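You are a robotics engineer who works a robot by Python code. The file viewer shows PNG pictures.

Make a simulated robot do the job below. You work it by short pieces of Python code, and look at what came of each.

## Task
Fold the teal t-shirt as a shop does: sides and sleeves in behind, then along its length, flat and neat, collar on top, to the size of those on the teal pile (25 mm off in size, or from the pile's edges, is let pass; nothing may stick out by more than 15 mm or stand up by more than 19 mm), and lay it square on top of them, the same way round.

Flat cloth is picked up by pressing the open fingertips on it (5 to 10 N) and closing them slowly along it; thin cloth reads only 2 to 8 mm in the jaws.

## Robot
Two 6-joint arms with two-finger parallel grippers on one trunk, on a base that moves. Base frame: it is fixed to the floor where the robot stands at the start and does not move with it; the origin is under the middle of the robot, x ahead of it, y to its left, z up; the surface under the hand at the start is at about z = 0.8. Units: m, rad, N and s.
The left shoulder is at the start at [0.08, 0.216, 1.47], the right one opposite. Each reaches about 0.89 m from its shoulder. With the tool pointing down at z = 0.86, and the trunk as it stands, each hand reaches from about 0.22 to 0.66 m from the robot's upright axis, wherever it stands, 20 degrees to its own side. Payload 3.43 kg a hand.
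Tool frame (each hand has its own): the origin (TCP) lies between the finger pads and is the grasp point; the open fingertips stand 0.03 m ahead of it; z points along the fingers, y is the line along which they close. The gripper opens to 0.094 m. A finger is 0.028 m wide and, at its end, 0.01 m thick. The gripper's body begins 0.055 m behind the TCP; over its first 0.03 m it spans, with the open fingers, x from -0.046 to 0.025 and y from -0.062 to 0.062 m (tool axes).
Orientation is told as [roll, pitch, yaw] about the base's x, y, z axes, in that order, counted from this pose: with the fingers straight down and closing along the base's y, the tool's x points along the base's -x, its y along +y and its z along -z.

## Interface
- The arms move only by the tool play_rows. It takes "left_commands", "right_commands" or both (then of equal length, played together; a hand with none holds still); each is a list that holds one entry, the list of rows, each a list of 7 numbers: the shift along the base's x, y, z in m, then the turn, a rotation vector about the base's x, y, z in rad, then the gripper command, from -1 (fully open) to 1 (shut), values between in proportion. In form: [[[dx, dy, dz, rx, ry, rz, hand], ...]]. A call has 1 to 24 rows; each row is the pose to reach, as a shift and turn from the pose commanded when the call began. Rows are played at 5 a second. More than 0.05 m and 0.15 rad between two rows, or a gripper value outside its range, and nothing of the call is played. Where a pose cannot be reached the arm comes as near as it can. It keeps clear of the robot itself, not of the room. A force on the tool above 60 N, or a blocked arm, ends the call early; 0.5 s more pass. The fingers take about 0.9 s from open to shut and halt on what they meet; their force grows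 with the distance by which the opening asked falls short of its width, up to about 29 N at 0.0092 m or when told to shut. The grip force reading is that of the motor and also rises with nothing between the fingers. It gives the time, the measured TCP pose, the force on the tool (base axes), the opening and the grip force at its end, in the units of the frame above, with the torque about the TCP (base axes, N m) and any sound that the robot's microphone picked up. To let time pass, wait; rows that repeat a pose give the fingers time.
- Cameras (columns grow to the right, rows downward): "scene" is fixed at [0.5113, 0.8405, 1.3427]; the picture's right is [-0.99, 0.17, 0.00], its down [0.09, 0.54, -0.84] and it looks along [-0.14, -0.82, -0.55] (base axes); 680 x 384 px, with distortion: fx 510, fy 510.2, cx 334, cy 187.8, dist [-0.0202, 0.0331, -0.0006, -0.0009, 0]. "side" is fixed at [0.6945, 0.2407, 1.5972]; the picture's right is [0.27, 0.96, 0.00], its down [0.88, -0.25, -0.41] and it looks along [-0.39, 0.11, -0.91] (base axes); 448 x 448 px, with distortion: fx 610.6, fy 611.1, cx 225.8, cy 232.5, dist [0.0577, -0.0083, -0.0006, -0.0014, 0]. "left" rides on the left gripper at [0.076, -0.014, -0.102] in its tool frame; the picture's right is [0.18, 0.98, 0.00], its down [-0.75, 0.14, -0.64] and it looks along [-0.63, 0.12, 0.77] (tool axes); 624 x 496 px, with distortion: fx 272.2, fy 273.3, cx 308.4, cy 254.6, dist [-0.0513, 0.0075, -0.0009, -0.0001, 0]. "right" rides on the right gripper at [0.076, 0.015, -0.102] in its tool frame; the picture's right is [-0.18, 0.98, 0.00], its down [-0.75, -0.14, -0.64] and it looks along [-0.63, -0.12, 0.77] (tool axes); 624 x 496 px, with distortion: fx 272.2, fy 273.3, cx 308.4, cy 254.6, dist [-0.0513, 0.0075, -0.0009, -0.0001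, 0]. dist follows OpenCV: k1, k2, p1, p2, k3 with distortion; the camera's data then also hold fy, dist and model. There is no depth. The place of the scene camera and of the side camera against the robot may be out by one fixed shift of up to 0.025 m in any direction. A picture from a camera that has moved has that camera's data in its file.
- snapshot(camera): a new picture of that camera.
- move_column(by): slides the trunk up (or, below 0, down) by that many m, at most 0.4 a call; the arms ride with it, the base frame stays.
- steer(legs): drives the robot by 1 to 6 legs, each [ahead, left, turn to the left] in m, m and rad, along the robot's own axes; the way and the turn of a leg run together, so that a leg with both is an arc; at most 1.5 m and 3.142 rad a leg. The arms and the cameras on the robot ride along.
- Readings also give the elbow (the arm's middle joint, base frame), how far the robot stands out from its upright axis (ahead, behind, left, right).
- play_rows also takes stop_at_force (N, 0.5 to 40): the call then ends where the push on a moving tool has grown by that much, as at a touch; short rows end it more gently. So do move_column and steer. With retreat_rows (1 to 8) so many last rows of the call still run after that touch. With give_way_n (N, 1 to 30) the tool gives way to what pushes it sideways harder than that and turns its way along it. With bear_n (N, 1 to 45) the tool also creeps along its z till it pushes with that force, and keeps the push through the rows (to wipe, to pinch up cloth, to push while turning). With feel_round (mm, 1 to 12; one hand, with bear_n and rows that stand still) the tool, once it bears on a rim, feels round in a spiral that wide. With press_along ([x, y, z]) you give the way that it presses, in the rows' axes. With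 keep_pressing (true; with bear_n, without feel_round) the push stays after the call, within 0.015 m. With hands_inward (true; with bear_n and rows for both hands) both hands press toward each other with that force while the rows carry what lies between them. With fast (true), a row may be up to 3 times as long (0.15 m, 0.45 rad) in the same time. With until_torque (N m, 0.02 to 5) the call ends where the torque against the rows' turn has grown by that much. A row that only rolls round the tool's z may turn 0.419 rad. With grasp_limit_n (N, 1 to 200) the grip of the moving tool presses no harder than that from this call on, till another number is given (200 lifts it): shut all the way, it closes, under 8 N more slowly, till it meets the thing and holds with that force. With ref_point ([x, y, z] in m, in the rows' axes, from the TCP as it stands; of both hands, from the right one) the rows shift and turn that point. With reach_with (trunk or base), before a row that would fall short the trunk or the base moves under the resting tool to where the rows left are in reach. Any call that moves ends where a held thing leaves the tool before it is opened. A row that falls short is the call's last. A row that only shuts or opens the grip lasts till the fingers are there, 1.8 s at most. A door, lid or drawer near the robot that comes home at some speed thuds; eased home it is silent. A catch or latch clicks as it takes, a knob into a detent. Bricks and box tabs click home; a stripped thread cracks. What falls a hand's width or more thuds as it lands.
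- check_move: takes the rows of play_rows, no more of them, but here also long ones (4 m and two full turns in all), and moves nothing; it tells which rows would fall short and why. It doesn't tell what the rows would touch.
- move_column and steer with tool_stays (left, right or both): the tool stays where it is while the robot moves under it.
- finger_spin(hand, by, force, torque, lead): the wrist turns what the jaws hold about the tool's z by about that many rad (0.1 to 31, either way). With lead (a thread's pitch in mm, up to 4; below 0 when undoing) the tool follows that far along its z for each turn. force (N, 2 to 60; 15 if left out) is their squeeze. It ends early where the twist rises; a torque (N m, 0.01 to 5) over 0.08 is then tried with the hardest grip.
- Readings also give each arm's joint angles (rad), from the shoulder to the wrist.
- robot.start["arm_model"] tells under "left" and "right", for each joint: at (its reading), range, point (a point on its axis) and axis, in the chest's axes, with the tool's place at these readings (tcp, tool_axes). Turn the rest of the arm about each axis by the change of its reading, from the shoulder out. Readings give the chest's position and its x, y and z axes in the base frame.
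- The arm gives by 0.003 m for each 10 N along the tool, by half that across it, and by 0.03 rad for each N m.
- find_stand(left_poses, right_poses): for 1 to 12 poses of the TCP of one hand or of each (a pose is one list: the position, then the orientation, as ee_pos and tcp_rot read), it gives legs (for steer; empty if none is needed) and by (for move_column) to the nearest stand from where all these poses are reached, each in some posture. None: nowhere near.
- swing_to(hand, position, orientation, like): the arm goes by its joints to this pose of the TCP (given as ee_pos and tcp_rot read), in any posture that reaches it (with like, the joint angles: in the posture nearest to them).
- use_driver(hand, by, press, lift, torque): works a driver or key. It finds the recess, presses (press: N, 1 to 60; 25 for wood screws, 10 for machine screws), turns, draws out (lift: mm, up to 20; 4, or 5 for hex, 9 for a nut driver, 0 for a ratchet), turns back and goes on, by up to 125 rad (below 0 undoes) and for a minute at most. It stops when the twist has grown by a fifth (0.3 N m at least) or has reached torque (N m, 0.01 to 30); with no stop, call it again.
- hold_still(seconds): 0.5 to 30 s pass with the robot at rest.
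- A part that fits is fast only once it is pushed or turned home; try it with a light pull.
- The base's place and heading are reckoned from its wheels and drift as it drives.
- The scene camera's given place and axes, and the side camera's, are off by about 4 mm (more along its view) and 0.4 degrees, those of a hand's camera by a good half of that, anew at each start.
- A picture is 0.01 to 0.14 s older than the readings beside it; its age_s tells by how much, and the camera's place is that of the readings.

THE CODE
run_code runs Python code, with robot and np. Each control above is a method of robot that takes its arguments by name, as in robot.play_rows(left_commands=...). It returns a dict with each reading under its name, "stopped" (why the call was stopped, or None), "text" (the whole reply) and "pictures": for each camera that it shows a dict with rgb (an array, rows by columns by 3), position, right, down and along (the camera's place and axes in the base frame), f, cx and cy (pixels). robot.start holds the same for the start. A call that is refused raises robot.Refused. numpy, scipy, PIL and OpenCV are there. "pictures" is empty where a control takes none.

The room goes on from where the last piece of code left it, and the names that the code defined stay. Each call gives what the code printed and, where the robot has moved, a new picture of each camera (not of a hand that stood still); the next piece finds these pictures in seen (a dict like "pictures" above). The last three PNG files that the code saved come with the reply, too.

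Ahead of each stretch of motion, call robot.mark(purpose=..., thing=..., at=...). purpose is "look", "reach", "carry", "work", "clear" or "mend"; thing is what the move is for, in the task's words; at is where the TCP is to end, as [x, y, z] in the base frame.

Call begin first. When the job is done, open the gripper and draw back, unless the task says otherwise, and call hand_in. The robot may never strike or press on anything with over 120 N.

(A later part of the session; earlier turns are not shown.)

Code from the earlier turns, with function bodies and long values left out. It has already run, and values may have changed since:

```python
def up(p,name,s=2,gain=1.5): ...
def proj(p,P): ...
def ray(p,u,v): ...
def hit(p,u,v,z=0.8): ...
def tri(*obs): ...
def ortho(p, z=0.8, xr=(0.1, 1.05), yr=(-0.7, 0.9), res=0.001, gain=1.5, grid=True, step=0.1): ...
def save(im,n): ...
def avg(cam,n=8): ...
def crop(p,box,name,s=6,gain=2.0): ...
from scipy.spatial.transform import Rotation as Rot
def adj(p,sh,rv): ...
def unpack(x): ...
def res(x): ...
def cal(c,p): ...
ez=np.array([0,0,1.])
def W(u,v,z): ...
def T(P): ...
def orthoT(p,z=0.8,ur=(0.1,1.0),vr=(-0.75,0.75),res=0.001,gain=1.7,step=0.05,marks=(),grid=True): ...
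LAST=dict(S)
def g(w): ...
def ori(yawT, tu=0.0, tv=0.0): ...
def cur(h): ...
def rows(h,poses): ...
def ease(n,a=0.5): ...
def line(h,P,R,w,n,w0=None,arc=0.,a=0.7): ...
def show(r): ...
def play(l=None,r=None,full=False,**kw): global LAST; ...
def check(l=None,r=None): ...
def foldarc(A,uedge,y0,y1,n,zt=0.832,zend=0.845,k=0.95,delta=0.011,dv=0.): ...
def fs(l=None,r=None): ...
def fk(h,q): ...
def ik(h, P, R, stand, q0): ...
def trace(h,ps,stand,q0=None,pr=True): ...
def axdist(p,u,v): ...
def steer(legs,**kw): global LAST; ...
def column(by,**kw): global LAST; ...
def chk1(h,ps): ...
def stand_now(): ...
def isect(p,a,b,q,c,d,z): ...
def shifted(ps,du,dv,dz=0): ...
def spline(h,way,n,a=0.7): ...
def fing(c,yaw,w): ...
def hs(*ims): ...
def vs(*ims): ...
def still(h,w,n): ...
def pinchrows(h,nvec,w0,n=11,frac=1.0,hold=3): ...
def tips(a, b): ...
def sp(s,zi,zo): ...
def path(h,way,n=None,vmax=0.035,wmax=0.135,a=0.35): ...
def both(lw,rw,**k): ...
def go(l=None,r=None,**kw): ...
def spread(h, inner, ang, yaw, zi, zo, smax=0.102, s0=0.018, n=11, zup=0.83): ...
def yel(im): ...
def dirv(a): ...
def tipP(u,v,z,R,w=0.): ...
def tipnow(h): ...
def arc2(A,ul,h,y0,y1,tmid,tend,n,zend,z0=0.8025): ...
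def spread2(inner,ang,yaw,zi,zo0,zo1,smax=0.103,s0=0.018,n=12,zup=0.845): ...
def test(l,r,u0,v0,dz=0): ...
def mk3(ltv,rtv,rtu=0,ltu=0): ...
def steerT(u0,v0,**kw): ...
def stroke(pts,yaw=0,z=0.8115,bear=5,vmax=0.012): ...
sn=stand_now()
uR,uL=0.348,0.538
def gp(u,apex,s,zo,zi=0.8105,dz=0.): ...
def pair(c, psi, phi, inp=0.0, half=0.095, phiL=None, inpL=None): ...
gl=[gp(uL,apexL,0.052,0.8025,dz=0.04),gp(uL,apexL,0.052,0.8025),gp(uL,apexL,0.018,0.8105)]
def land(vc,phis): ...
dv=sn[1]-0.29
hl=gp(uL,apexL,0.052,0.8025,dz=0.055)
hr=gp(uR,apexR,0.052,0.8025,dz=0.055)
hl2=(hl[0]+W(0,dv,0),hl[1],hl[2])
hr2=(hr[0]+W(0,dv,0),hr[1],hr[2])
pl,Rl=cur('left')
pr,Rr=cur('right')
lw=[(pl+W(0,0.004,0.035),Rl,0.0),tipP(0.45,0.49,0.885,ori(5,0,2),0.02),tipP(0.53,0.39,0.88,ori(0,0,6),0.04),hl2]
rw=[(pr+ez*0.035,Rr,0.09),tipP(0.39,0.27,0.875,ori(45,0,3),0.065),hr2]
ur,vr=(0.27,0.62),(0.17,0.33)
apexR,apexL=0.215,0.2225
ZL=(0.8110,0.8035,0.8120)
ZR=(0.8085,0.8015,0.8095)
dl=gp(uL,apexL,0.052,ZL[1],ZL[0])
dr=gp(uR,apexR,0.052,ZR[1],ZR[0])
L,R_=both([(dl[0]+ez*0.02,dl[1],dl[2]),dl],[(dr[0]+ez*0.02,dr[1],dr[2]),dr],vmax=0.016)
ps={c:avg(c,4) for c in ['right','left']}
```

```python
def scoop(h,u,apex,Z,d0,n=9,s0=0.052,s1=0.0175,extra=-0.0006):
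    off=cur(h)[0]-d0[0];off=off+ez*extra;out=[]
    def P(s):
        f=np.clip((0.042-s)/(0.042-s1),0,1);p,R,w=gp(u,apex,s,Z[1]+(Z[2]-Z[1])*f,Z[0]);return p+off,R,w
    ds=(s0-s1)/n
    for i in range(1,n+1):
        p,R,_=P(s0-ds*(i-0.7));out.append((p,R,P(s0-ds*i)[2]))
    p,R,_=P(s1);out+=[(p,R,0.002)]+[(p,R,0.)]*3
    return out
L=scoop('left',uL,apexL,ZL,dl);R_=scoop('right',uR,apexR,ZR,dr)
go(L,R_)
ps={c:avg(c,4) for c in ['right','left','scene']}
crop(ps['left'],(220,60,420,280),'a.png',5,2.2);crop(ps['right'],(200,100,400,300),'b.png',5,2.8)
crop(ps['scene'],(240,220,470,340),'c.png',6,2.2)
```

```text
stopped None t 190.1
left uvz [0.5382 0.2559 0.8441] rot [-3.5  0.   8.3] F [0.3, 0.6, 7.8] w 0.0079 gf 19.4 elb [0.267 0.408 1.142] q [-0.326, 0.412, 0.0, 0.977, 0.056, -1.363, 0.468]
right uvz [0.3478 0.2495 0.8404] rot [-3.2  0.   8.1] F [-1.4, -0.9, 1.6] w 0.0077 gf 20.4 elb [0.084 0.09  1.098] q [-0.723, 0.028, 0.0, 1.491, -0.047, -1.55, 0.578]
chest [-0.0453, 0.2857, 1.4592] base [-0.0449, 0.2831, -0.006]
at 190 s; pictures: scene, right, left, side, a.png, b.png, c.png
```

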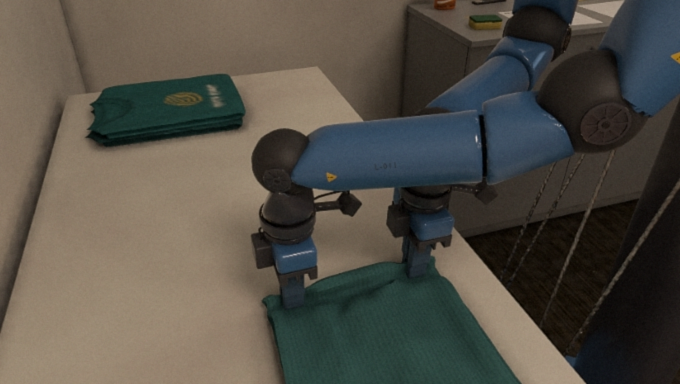

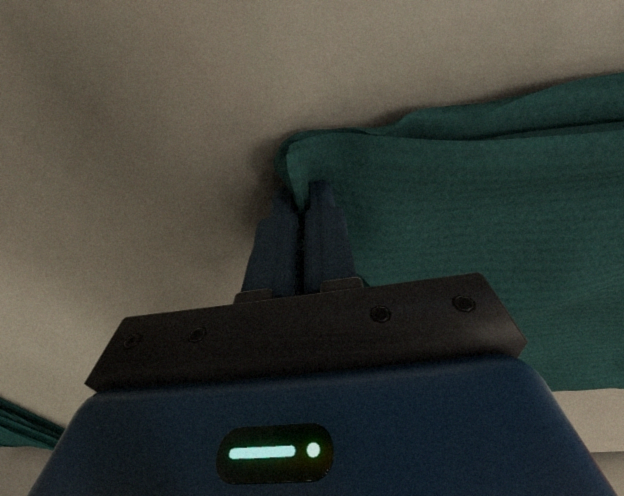

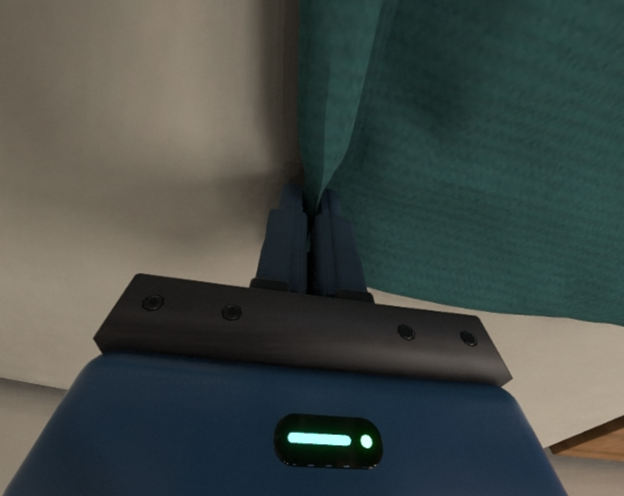

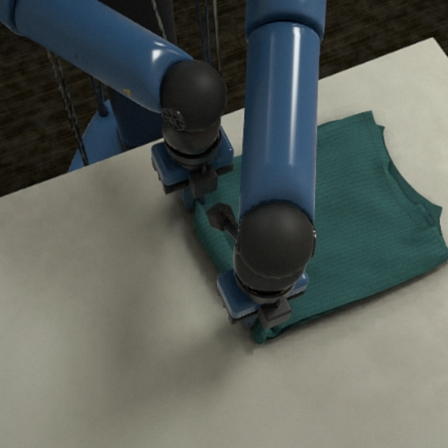

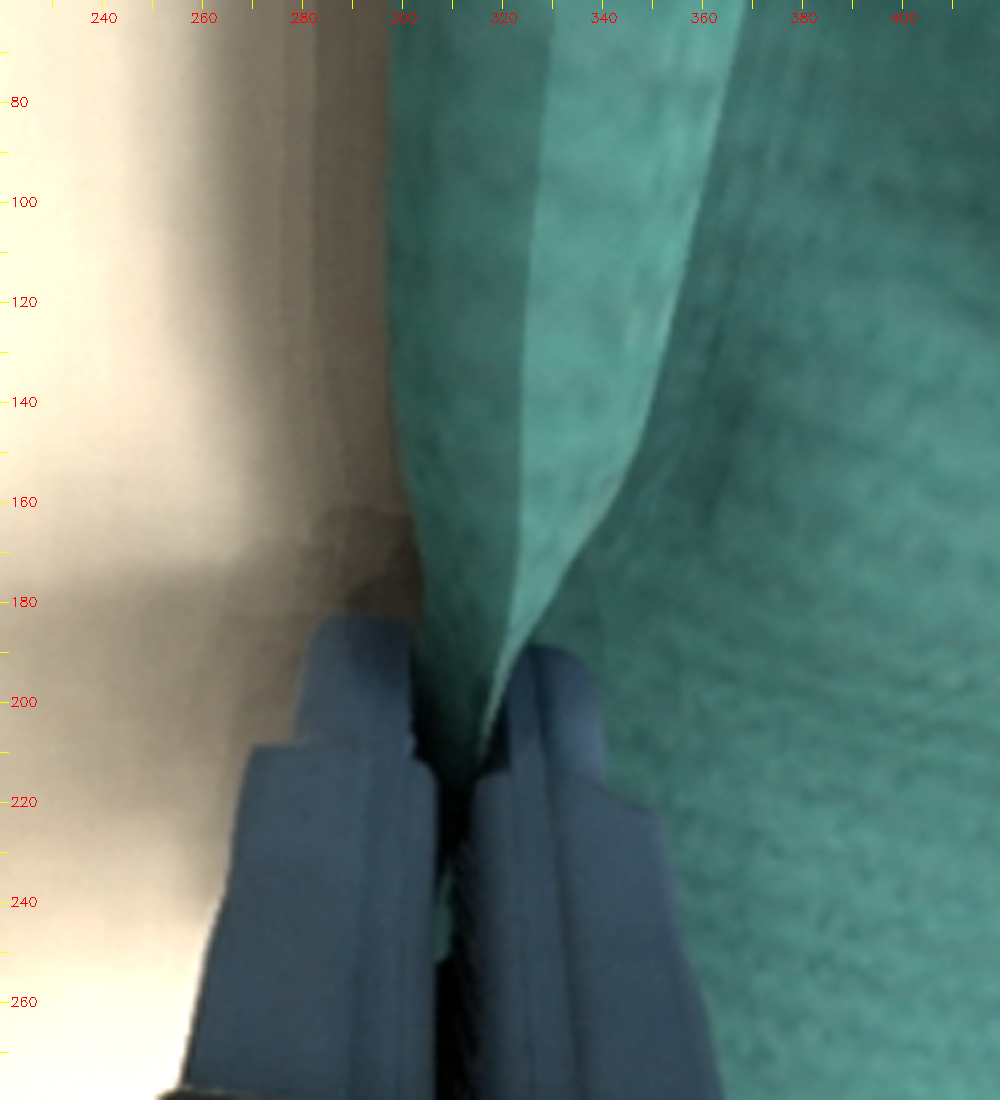

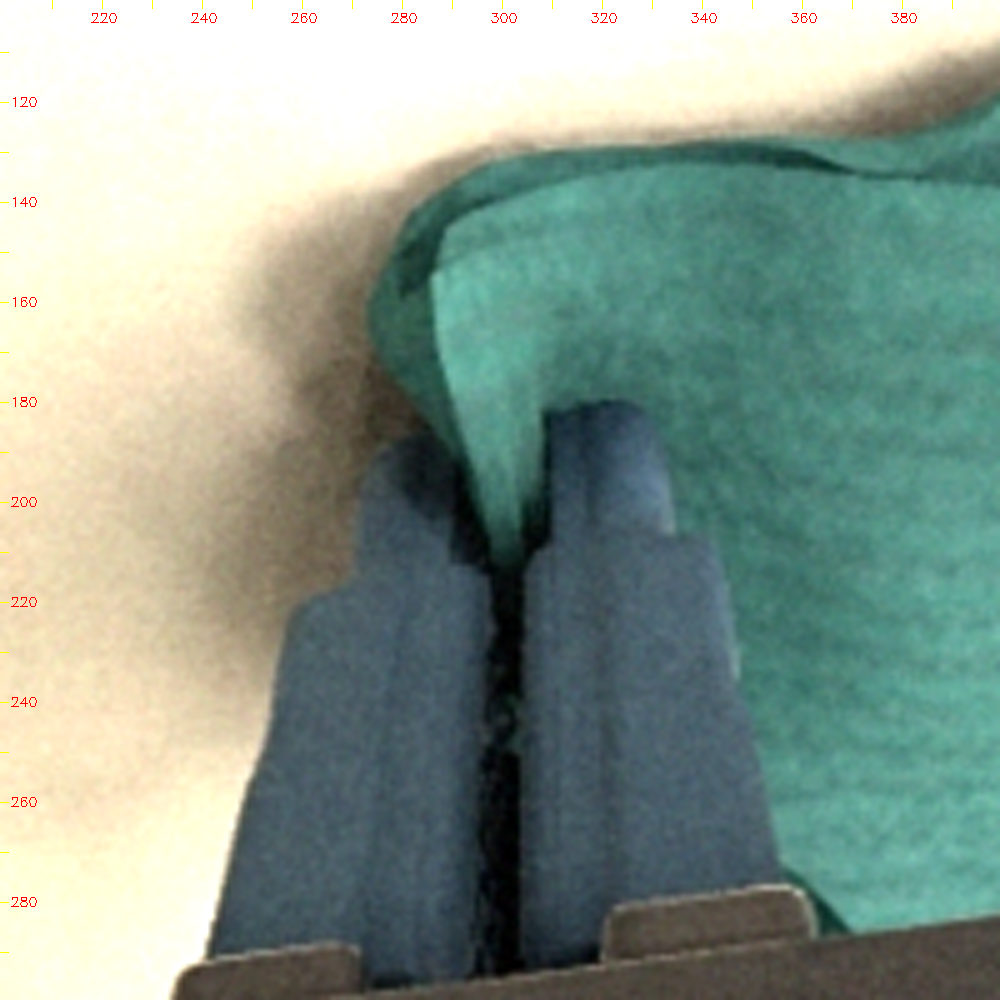

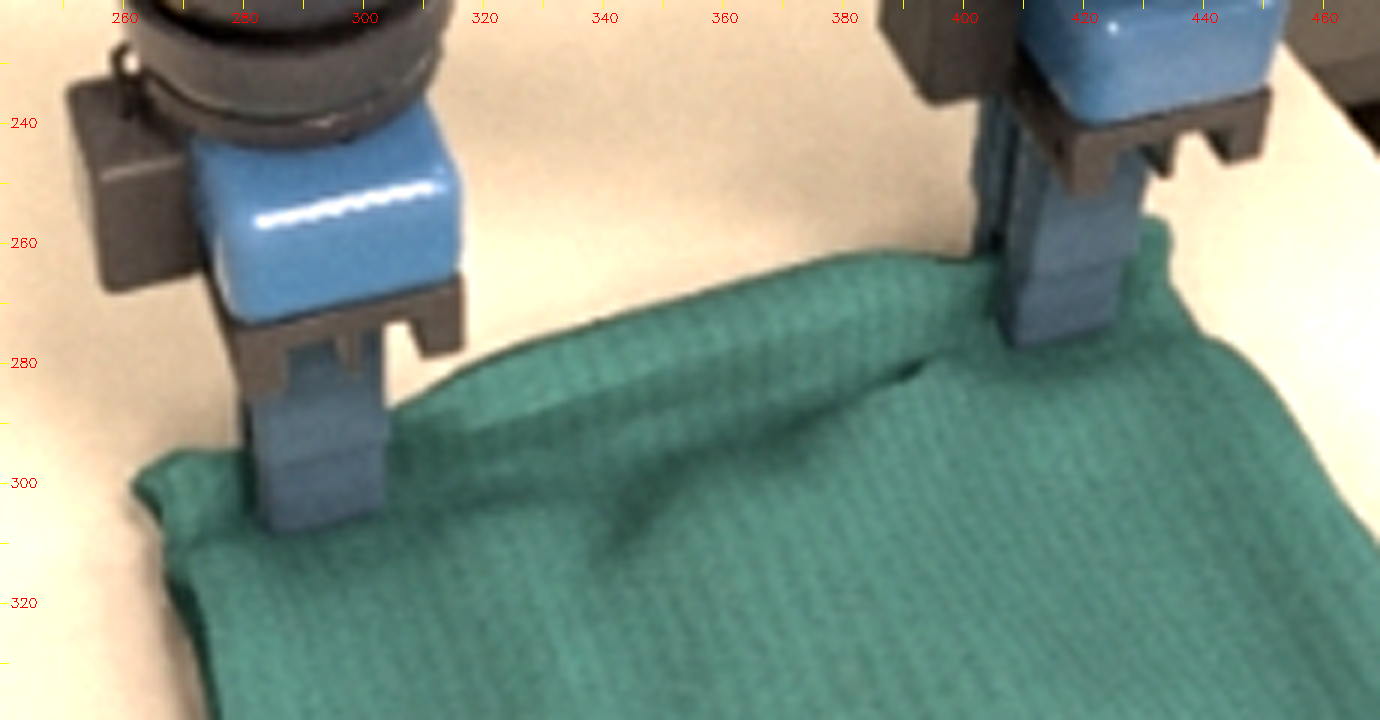

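```python
from scipy.interpolate import PchipInterpolator
tl,tr=tipnow('left'),tipnow('right');c0=(tl+tr)/2;dd=(tl-tr)[:2];HALF=np.linalg.norm(dd)/2;psi0=np.degrees(np.arctan2(dd[1],dd[0]));print(c0,HALF,psi0)
def pairpath(keys,vmax=0.025,wmax=6.,a=0.3,n=None):
    # keys: rows of (u,v,z,psi,phi,inp); first = present state
    K=np.array(keys,float)
    step=lambda X:np.maximum(np.linalg.norm(np.diff(X[:,:3],axis=0),axis=1)/vmax,np.linalg.norm(np.diff(X[:,3:],axis=0),axis=1)/wmax)+1e-6
    d=np.r_[0,np.cumsum(step(K))];cs=PchipInterpolator(d/d[-1],K);ss=np.linspace(0,1,400);c=np.r_[0,np.cumsum(step(cs(ss)))]
    n=n or int(np.ceil(c[-1]*(1+a*0.571)))
    f=lambda x:pair(x[:3],x[3],x[4],x[5],half=HALF)
    p0=f(K[0]);out=([],[]);X=[]
    for e in ease(n,a):
        x=cs(np.interp(e*c[-1],c,ss));X.append(x);p=f(x);k=max(0,1-e*3)
        for j,h in enumerate(('left','right')):
            P,R=cur(h);dR=(R*p0[j][1].inv()).as_rotvec()
            out[j].append((p[j][0]+k*(P-p0[j][0]),Rot.from_rotvec(k*dR)*p[j][1],0.))
    return out[0],out[1],np.array(X)
keys=[(*c0,psi0,3,0),(0.446,0.25,0.89,5,0,2),(0.482,0.22,0.98,30,6,8),(0.55,0.17,1.07,60,24,9),(0.62,0.13,1.16,84,42,2),(0.67,0.117,1.22,90,48,0)]
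L,R_,X=pairpath(keys);print(len(L))
for i in range(0,len(L),16): check(L[i:i+16],R_[i:i+16])
print(np.round(X[::3],3))
```

```text
[0.44300964 0.25095453 0.81230141] 0.09527607379509623 1.880000907117823
27
every row is in reach
every row is in reach
[[4.4300e-01 2.5100e-01 8.2700e-01 2.0130e+00 2.0110e+00 2.3200e-01]
 [4.4500e-01 2.5000e-01 8.7900e-01 4.2300e+00 7.3000e-02 1.5960e+00]
 [4.5800e-01 2.4000e-01 9.3400e-01 1.4253e+01 1.7070e+00 4.9880e+00]
 [4.8100e-01 2.2100e-01 9.7900e-01 2.9596e+01 5.8630e+00 7.9740e+00]
 [5.1300e-01 1.9600e-01 1.0240e+00 4.4835e+01 1.3606e+01 8.7110e+00]
 [5.4800e-01 1.7200e-01 1.0670e+00 5.9094e+01 2.3388e+01 8.9990e+00]
 [5.8100e-01 1.5000e-01 1.1100e+00 7.2443e+01 3.2806e+01 6.3970e+00]
 [6.1600e-01 1.3200e-01 1.1550e+00 8.3223e+01 4.1302e+01 2.2660e+00]
 [6.5000e-01 1.2100e-01 1.1960e+00 8.8387e+01 4.6122e+01 5.8100e-01]]
at 190 s; pictures: scene, side
```

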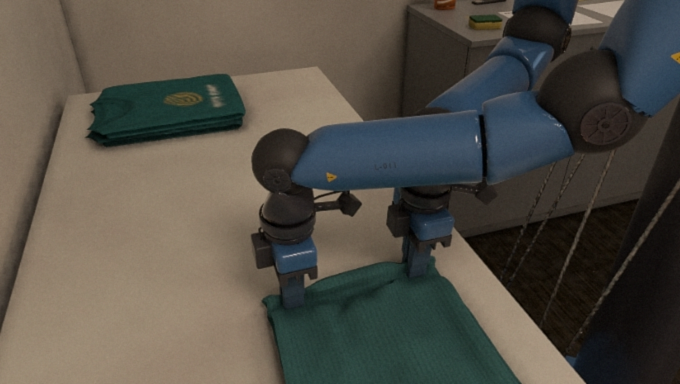

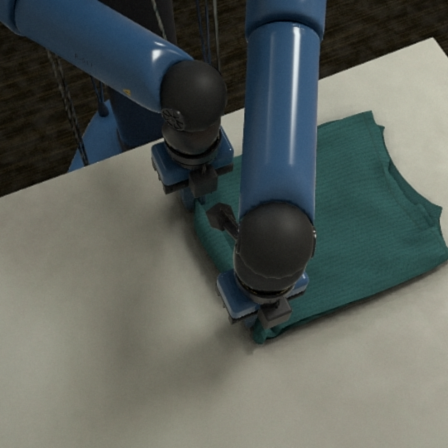

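```python
robot.mark(purpose='carry',thing='teal t-shirt: turn it over and lay it on the teal pile',at=[float(x) for x in pair((0.512,-0.477,0.848),90,48)[0][0]])
go(L[:6],R_[:6])
ps={c:avg(c,4) for c in ['right','left','scene']}
save(np.clip(hs(ps['left']['rgb']*2.0,ps['right']['rgb']*2.6),0,255).astype(np.uint8),'c.png')
```

```text
stopped None t 191.8
left uvz [0.5426 0.2626 0.9452] rot [-0.8 -3.6 16.9] F [-0.5, 0.7, -1.2] w 0.0074 gf 17.8 elb [0.248 0.415 1.132] q [-0.346, 0.353, 0.0, 1.391, -0.028, -1.686, 0.642]
right uvz [0.356  0.2295 0.9441] rot [-0.9 -3.4 16.8] F [0.6, 2.1, -0.5] w 0.0074 gf 19.0 elb [0.068 0.078 1.096] q [-0.656, -0.026, 0.0, 1.878, -0.035, -1.803, 0.349]
chest [-0.0444, 0.2859, 1.4591] base [-0.0449, 0.2831, -0.006]
at 192 s; pictures: scene, right, left, side, c.png
```

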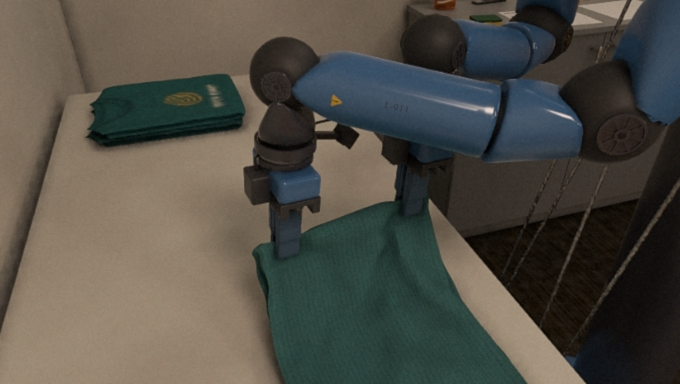

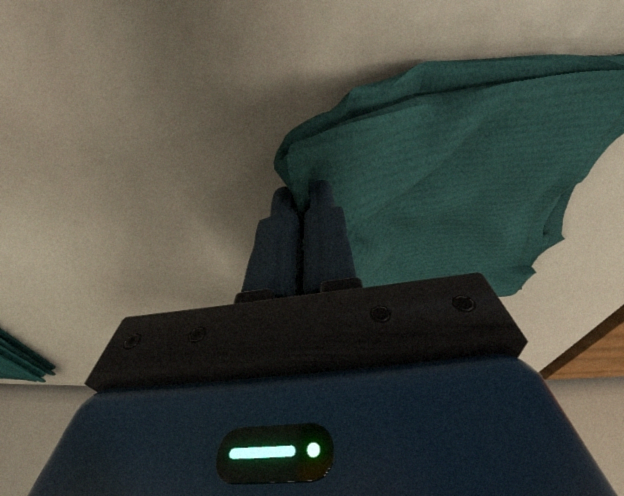

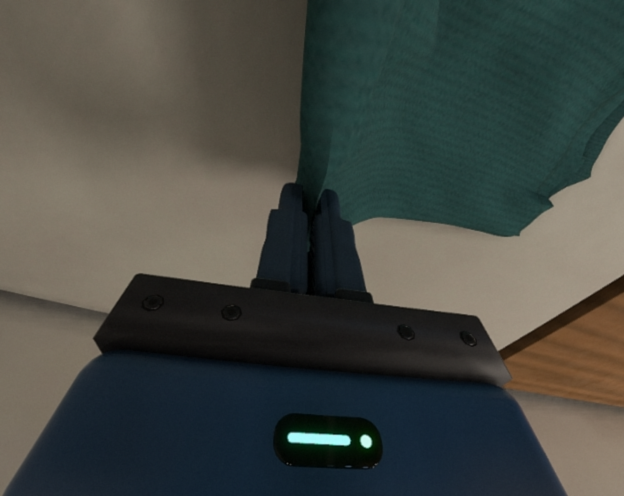

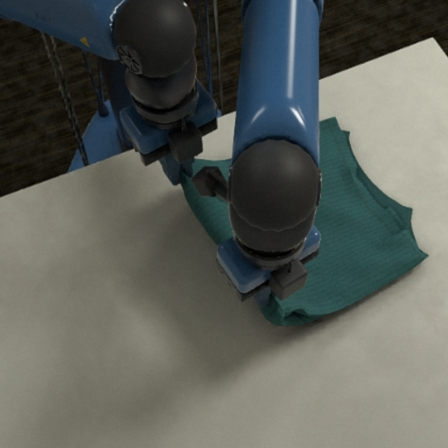

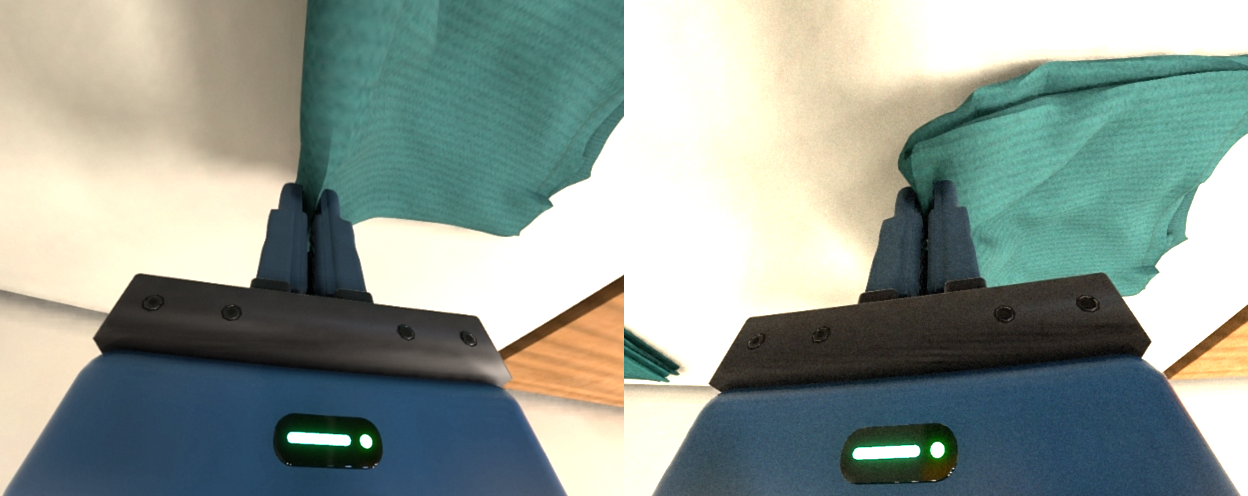

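```python
go(L[6:],R_[6:])
print(tipnow('left'),tipnow('right'))
ps={c:avg(c,4) for c in ['right','left','scene','side']}
up(ps['scene'],'a.png',2,1.8)
save(np.clip(hs(ps['left']['rgb']*2.0,ps['right']['rgb']*2.6),0,255).astype(np.uint8),'c.png')
```

```text
stopped None t 197.4
left uvz [0.649  0.2119 1.2395] rot [-48.    0.   97.8] F [-2.7, 1.4, -2.0] w 0.007 gf 16.8 elb [0.294 0.358 1.176] q [-0.471, 0.578, 0.0, 1.791, -0.443, -1.625, 1.986]
right uvz [0.6475 0.022  1.2407] rot [-48.   -0.2  98.3] F [2.6, 4.6, 0.0] w 0.0072 gf 18.2 elb [0.258 0.044 1.165] q [-0.056, 0.529, 0.0, 1.888, 0.073, -1.583, -1.632]
chest [-0.0437, 0.2858, 1.4591] base [-0.0448, 0.2831, -0.006]
[0.6713018  0.21177809 1.21943148] [0.66979799 0.02212525 1.22063157]
at 198 s; pictures: scene, right, left, side, a.png, c.png
```

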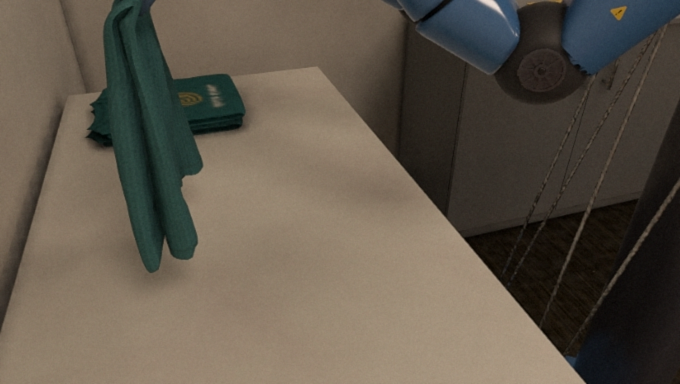

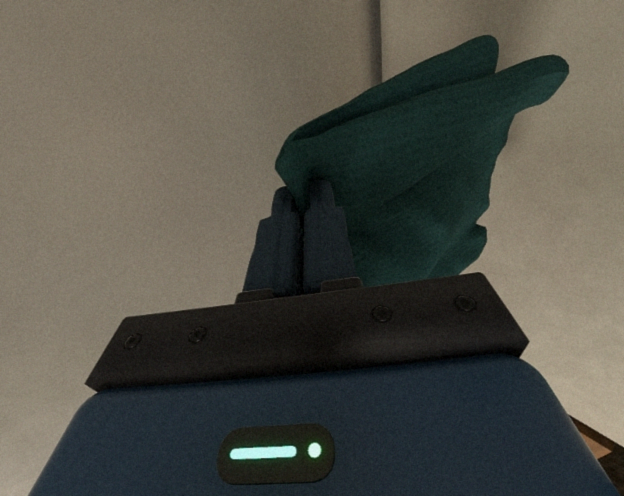

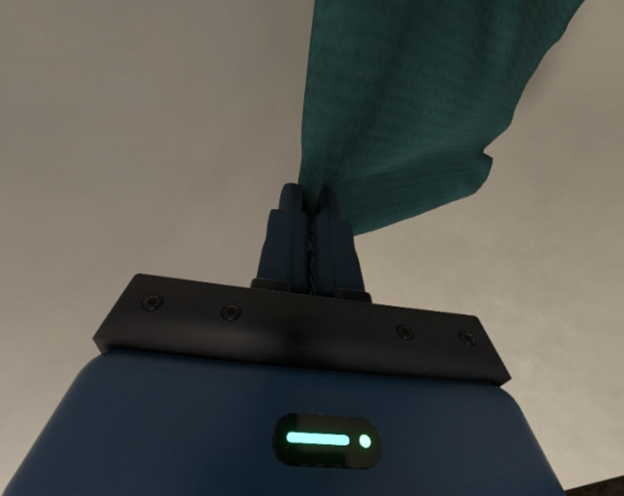

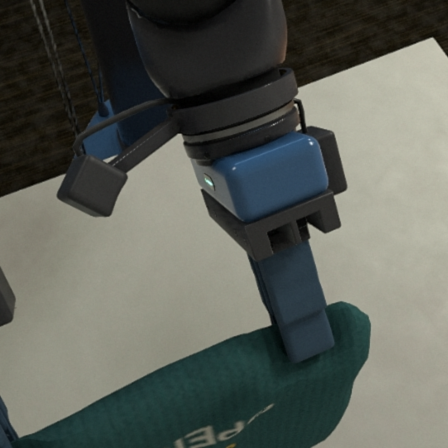

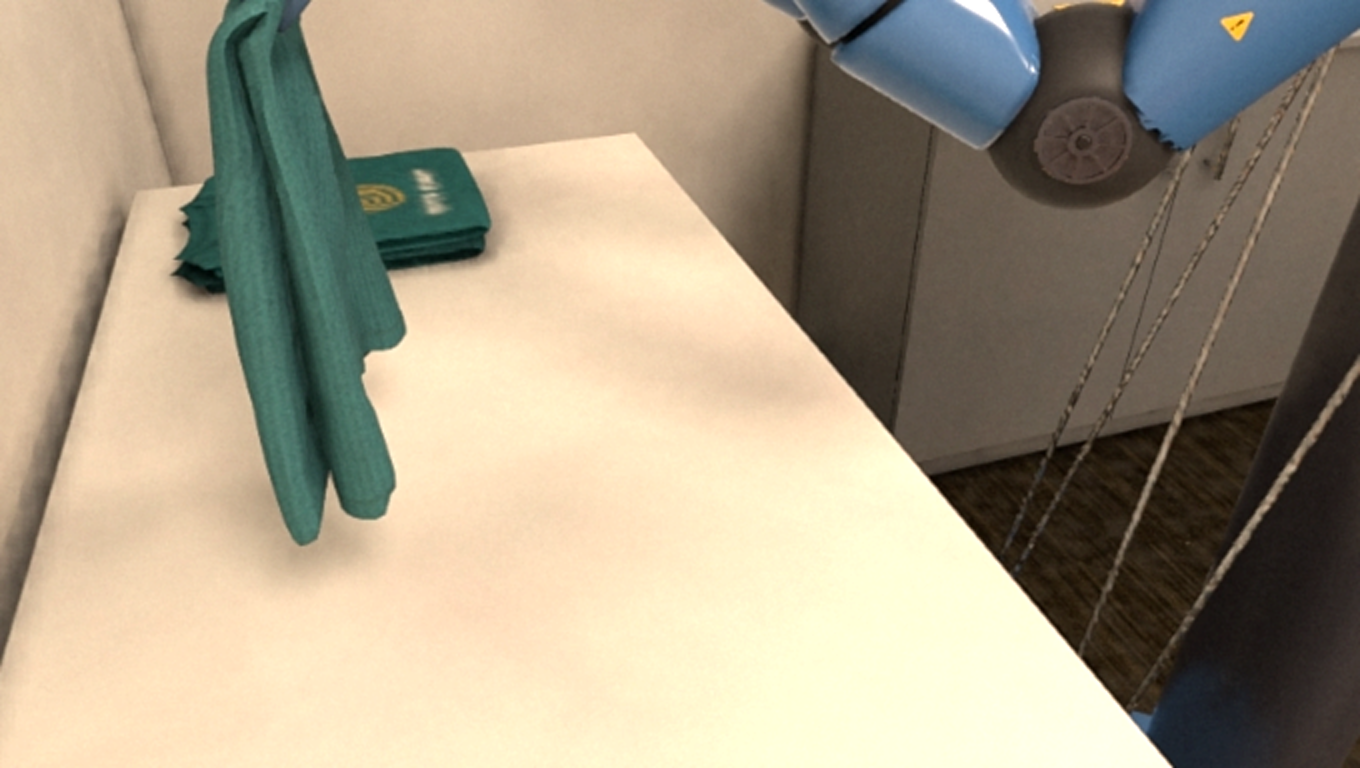

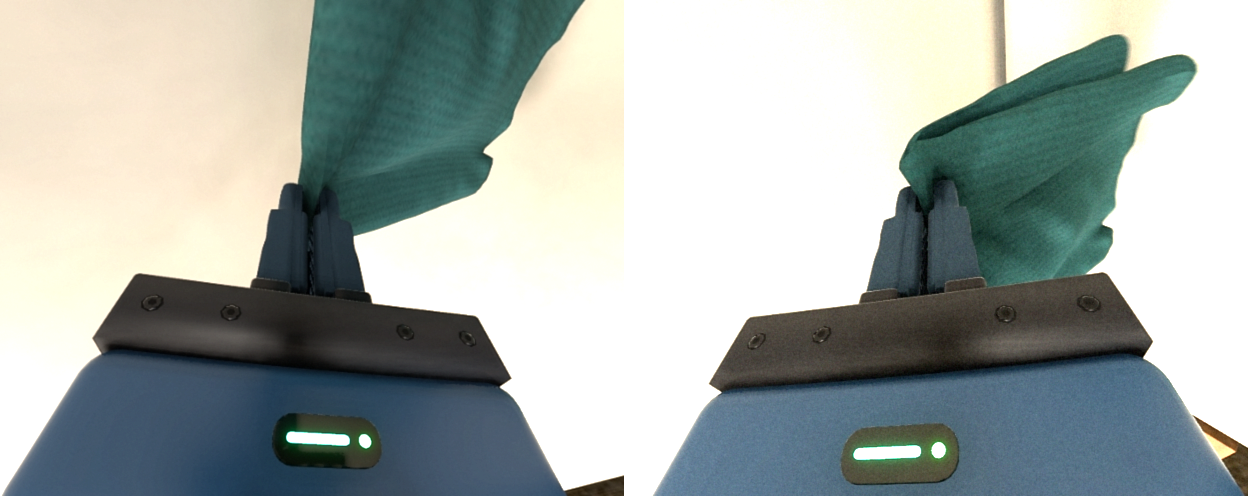

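```python
sc=cal('scene',ps['scene'])
def hitv(p,x,y,v):
    o,d=ray(p,x,y);o_,d_=T(o),T(d);return o_+d_*(v-o_[1])/d_[1]
for nm,px,v in [('C left shoulder',(152,271),0.245),('T left hem',(185,260),0.245),('T right hem',(195,174),-0.012),('collar?',(182,186),0.04)]:
    print(nm,np.round(hitv(sc,*px,v),3))
for nm,px,v in [('C right shoulder',(490,37),-0.012),('T right hem',(566,62),-0.012)]:
    print(nm,np.round(hitv(ps['right'],*px,v),3), np.round(T(hit(ps['right'],*px,0.91)),3))
X_,e=tri((sc,197,172),(ps['right'],566,64));print(T(X_),e)
X_,e=tri((sc,186,259),(ps['left'],480,190),(ps['right'],483,245));print(T(X_),e)
crop(ps['scene'],(80,0,260,290),'a.png',4,2.2)
crop(ps['right'],(260,10,600,300),'b.png',4,3.2)
crop(ps['left'],(280,0,620,260),'c.png',4,2.4)
print(stand_now())
```

```text
C left shoulder [0.708 0.245 0.907]
T left hem [0.668 0.245 0.914]
T right hem [ 0.637 -0.012  0.883]
collar? [0.66  0.04  0.895]
C right shoulder [ 0.72  -0.012  0.865] [ 0.704 -0.016  0.91 ]
T right hem [ 0.607 -0.012  1.04 ] [0.629 0.01  0.91 ]
[0.63179861 0.01292421 0.90019187] [np.float64(0.0012251915819688991), np.float64(0.0012251915819689232)]
[0.65951282 0.25006119 0.91661658] [np.float64(0.006613144263049106), np.float64(0.005086852090509501), np.float64(0.0024625892302927175)]
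(np.float64(-0.0026412498189985253), np.float64(0.2891095878717855), np.float64(-8.284591559026165), np.float64(1.4591))
at 198 s; pictures: a.png, b.png, c.png
```

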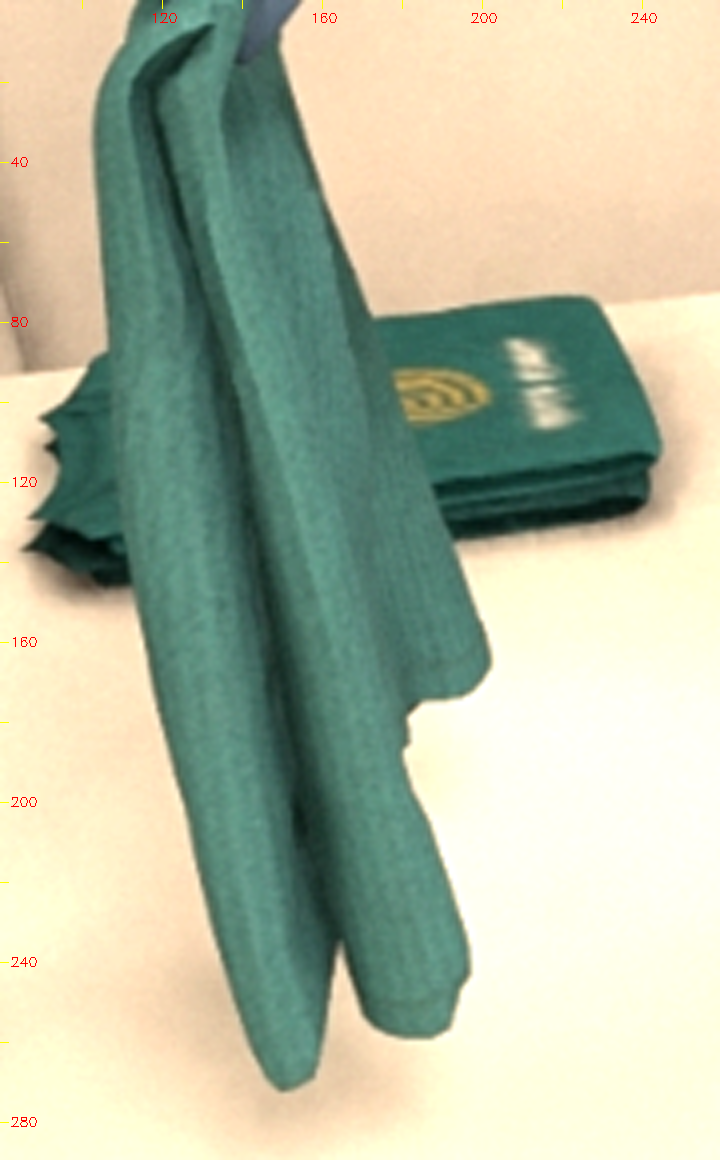

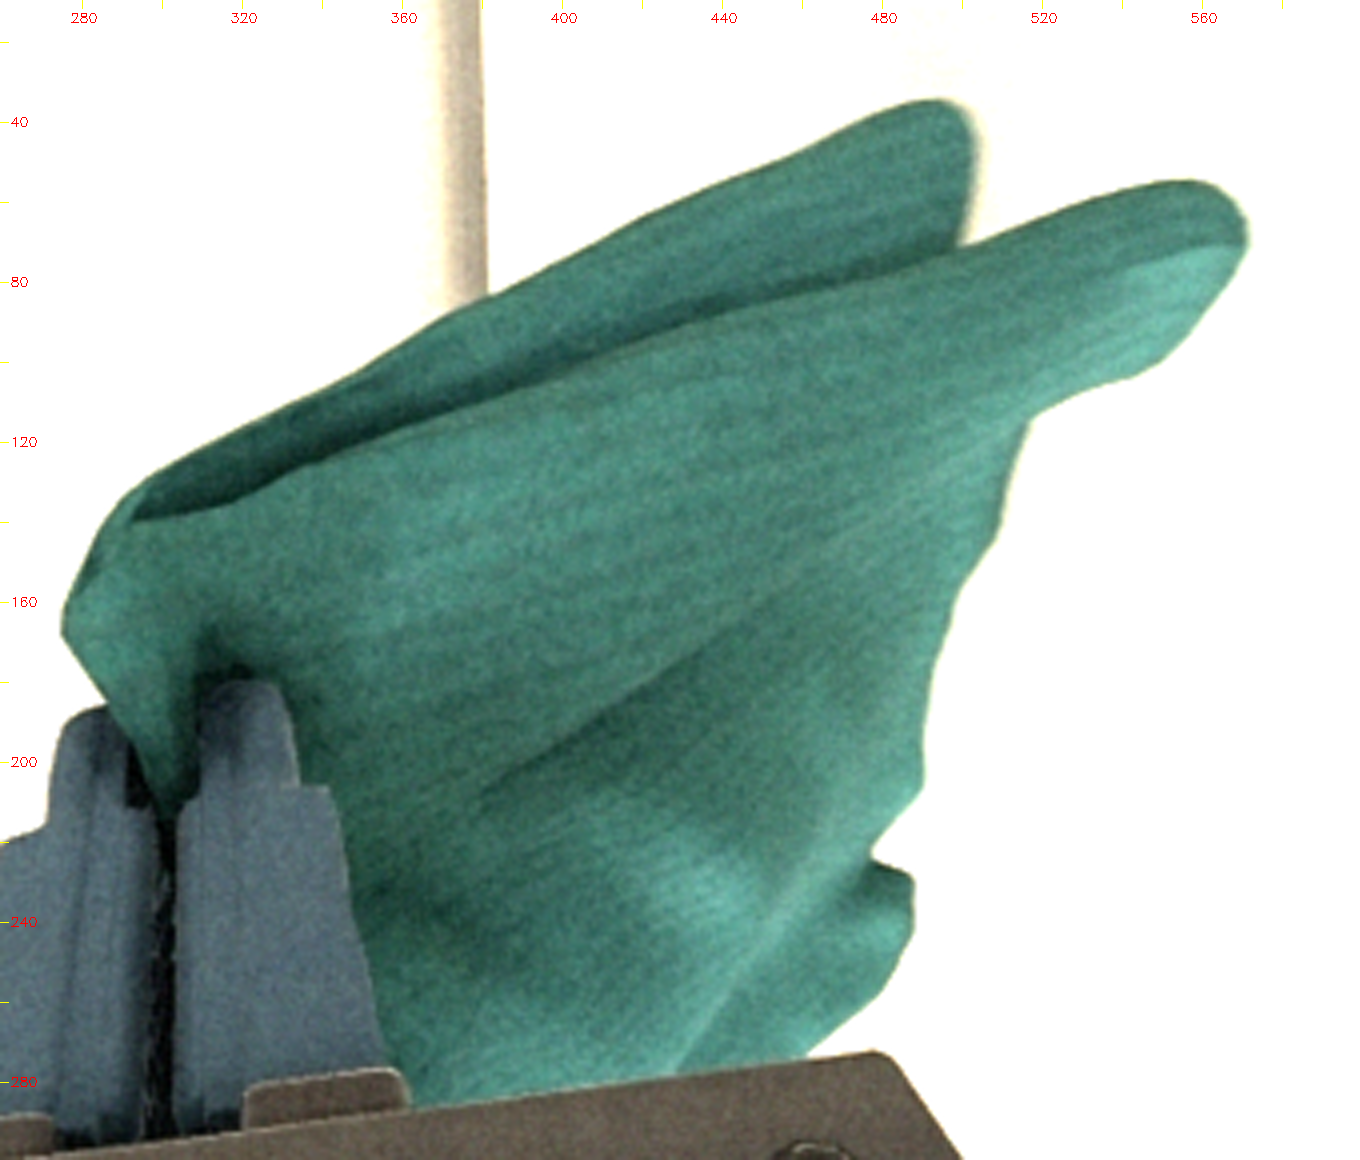

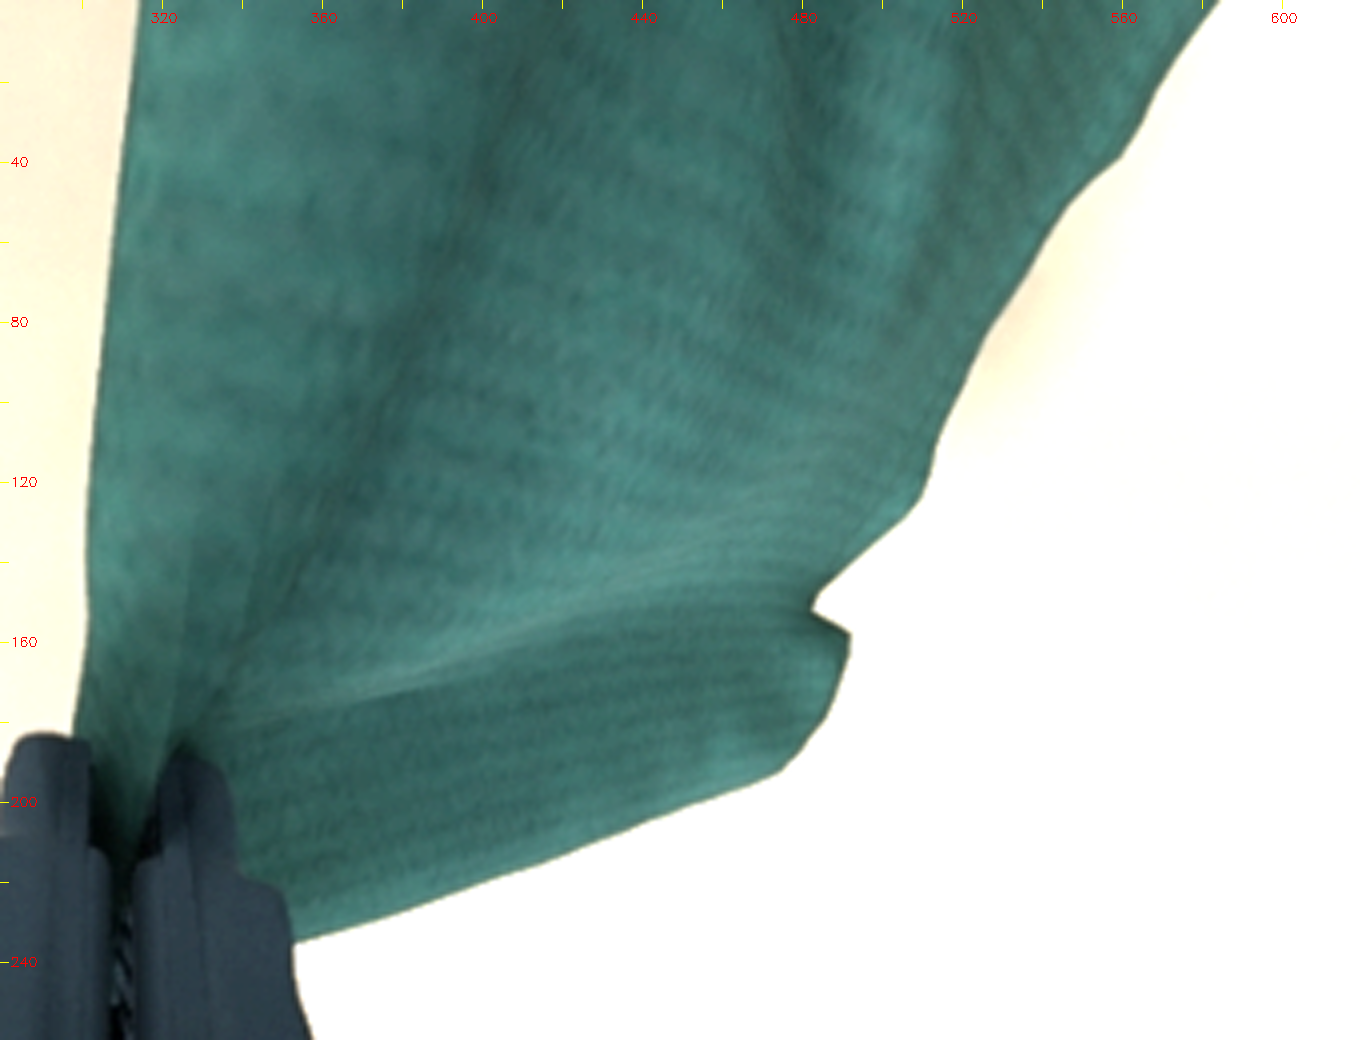

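```python
steerT(0.048,-0.305)
print(stand_now(),tipnow('left'),tipnow('right'))
ps={c:avg(c,4) for c in ['right','left','scene']}
crop(ps['scene'],(40,0,340,170),'a.png',4,2.2)
up(ps['right'],'b.png',2,2.6);up(ps['left'],'c.png',2,2.0)
```

```text
stopped None t 201.6
left uvz [ 0.6935 -0.3739  1.2394] rot [-48.   -0.1  97.6] F [-2.0, 1.9, -1.1] w 0.007 gf 17.1 elb [ 0.339 -0.226  1.176] q [-0.471, 0.578, 0.0, 1.791, -0.443, -1.625, 1.986]
right uvz [ 0.6912 -0.5637  1.2404] rot [-47.9  -0.3  98. ] F [2.6, 3.2, 2.1] w 0.0072 gf 18.7 elb [ 0.301 -0.539  1.165] q [-0.056, 0.529, 0.0, 1.888, 0.073, -1.583, -1.632]
chest [0.0836, -0.2853, 1.4591] base [0.082, -0.2843, -0.008]
(np.float64(0.04220735109824172), np.float64(-0.29428487815936066), np.float64(-8.39918311805233), np.float64(1.4591)) [ 0.71579479 -0.37414006  1.21933152] [ 0.71345969 -0.56372346  1.22028717]
at 202 s; pictures: scene, right, left, side, a.png, b.png, c.png
```

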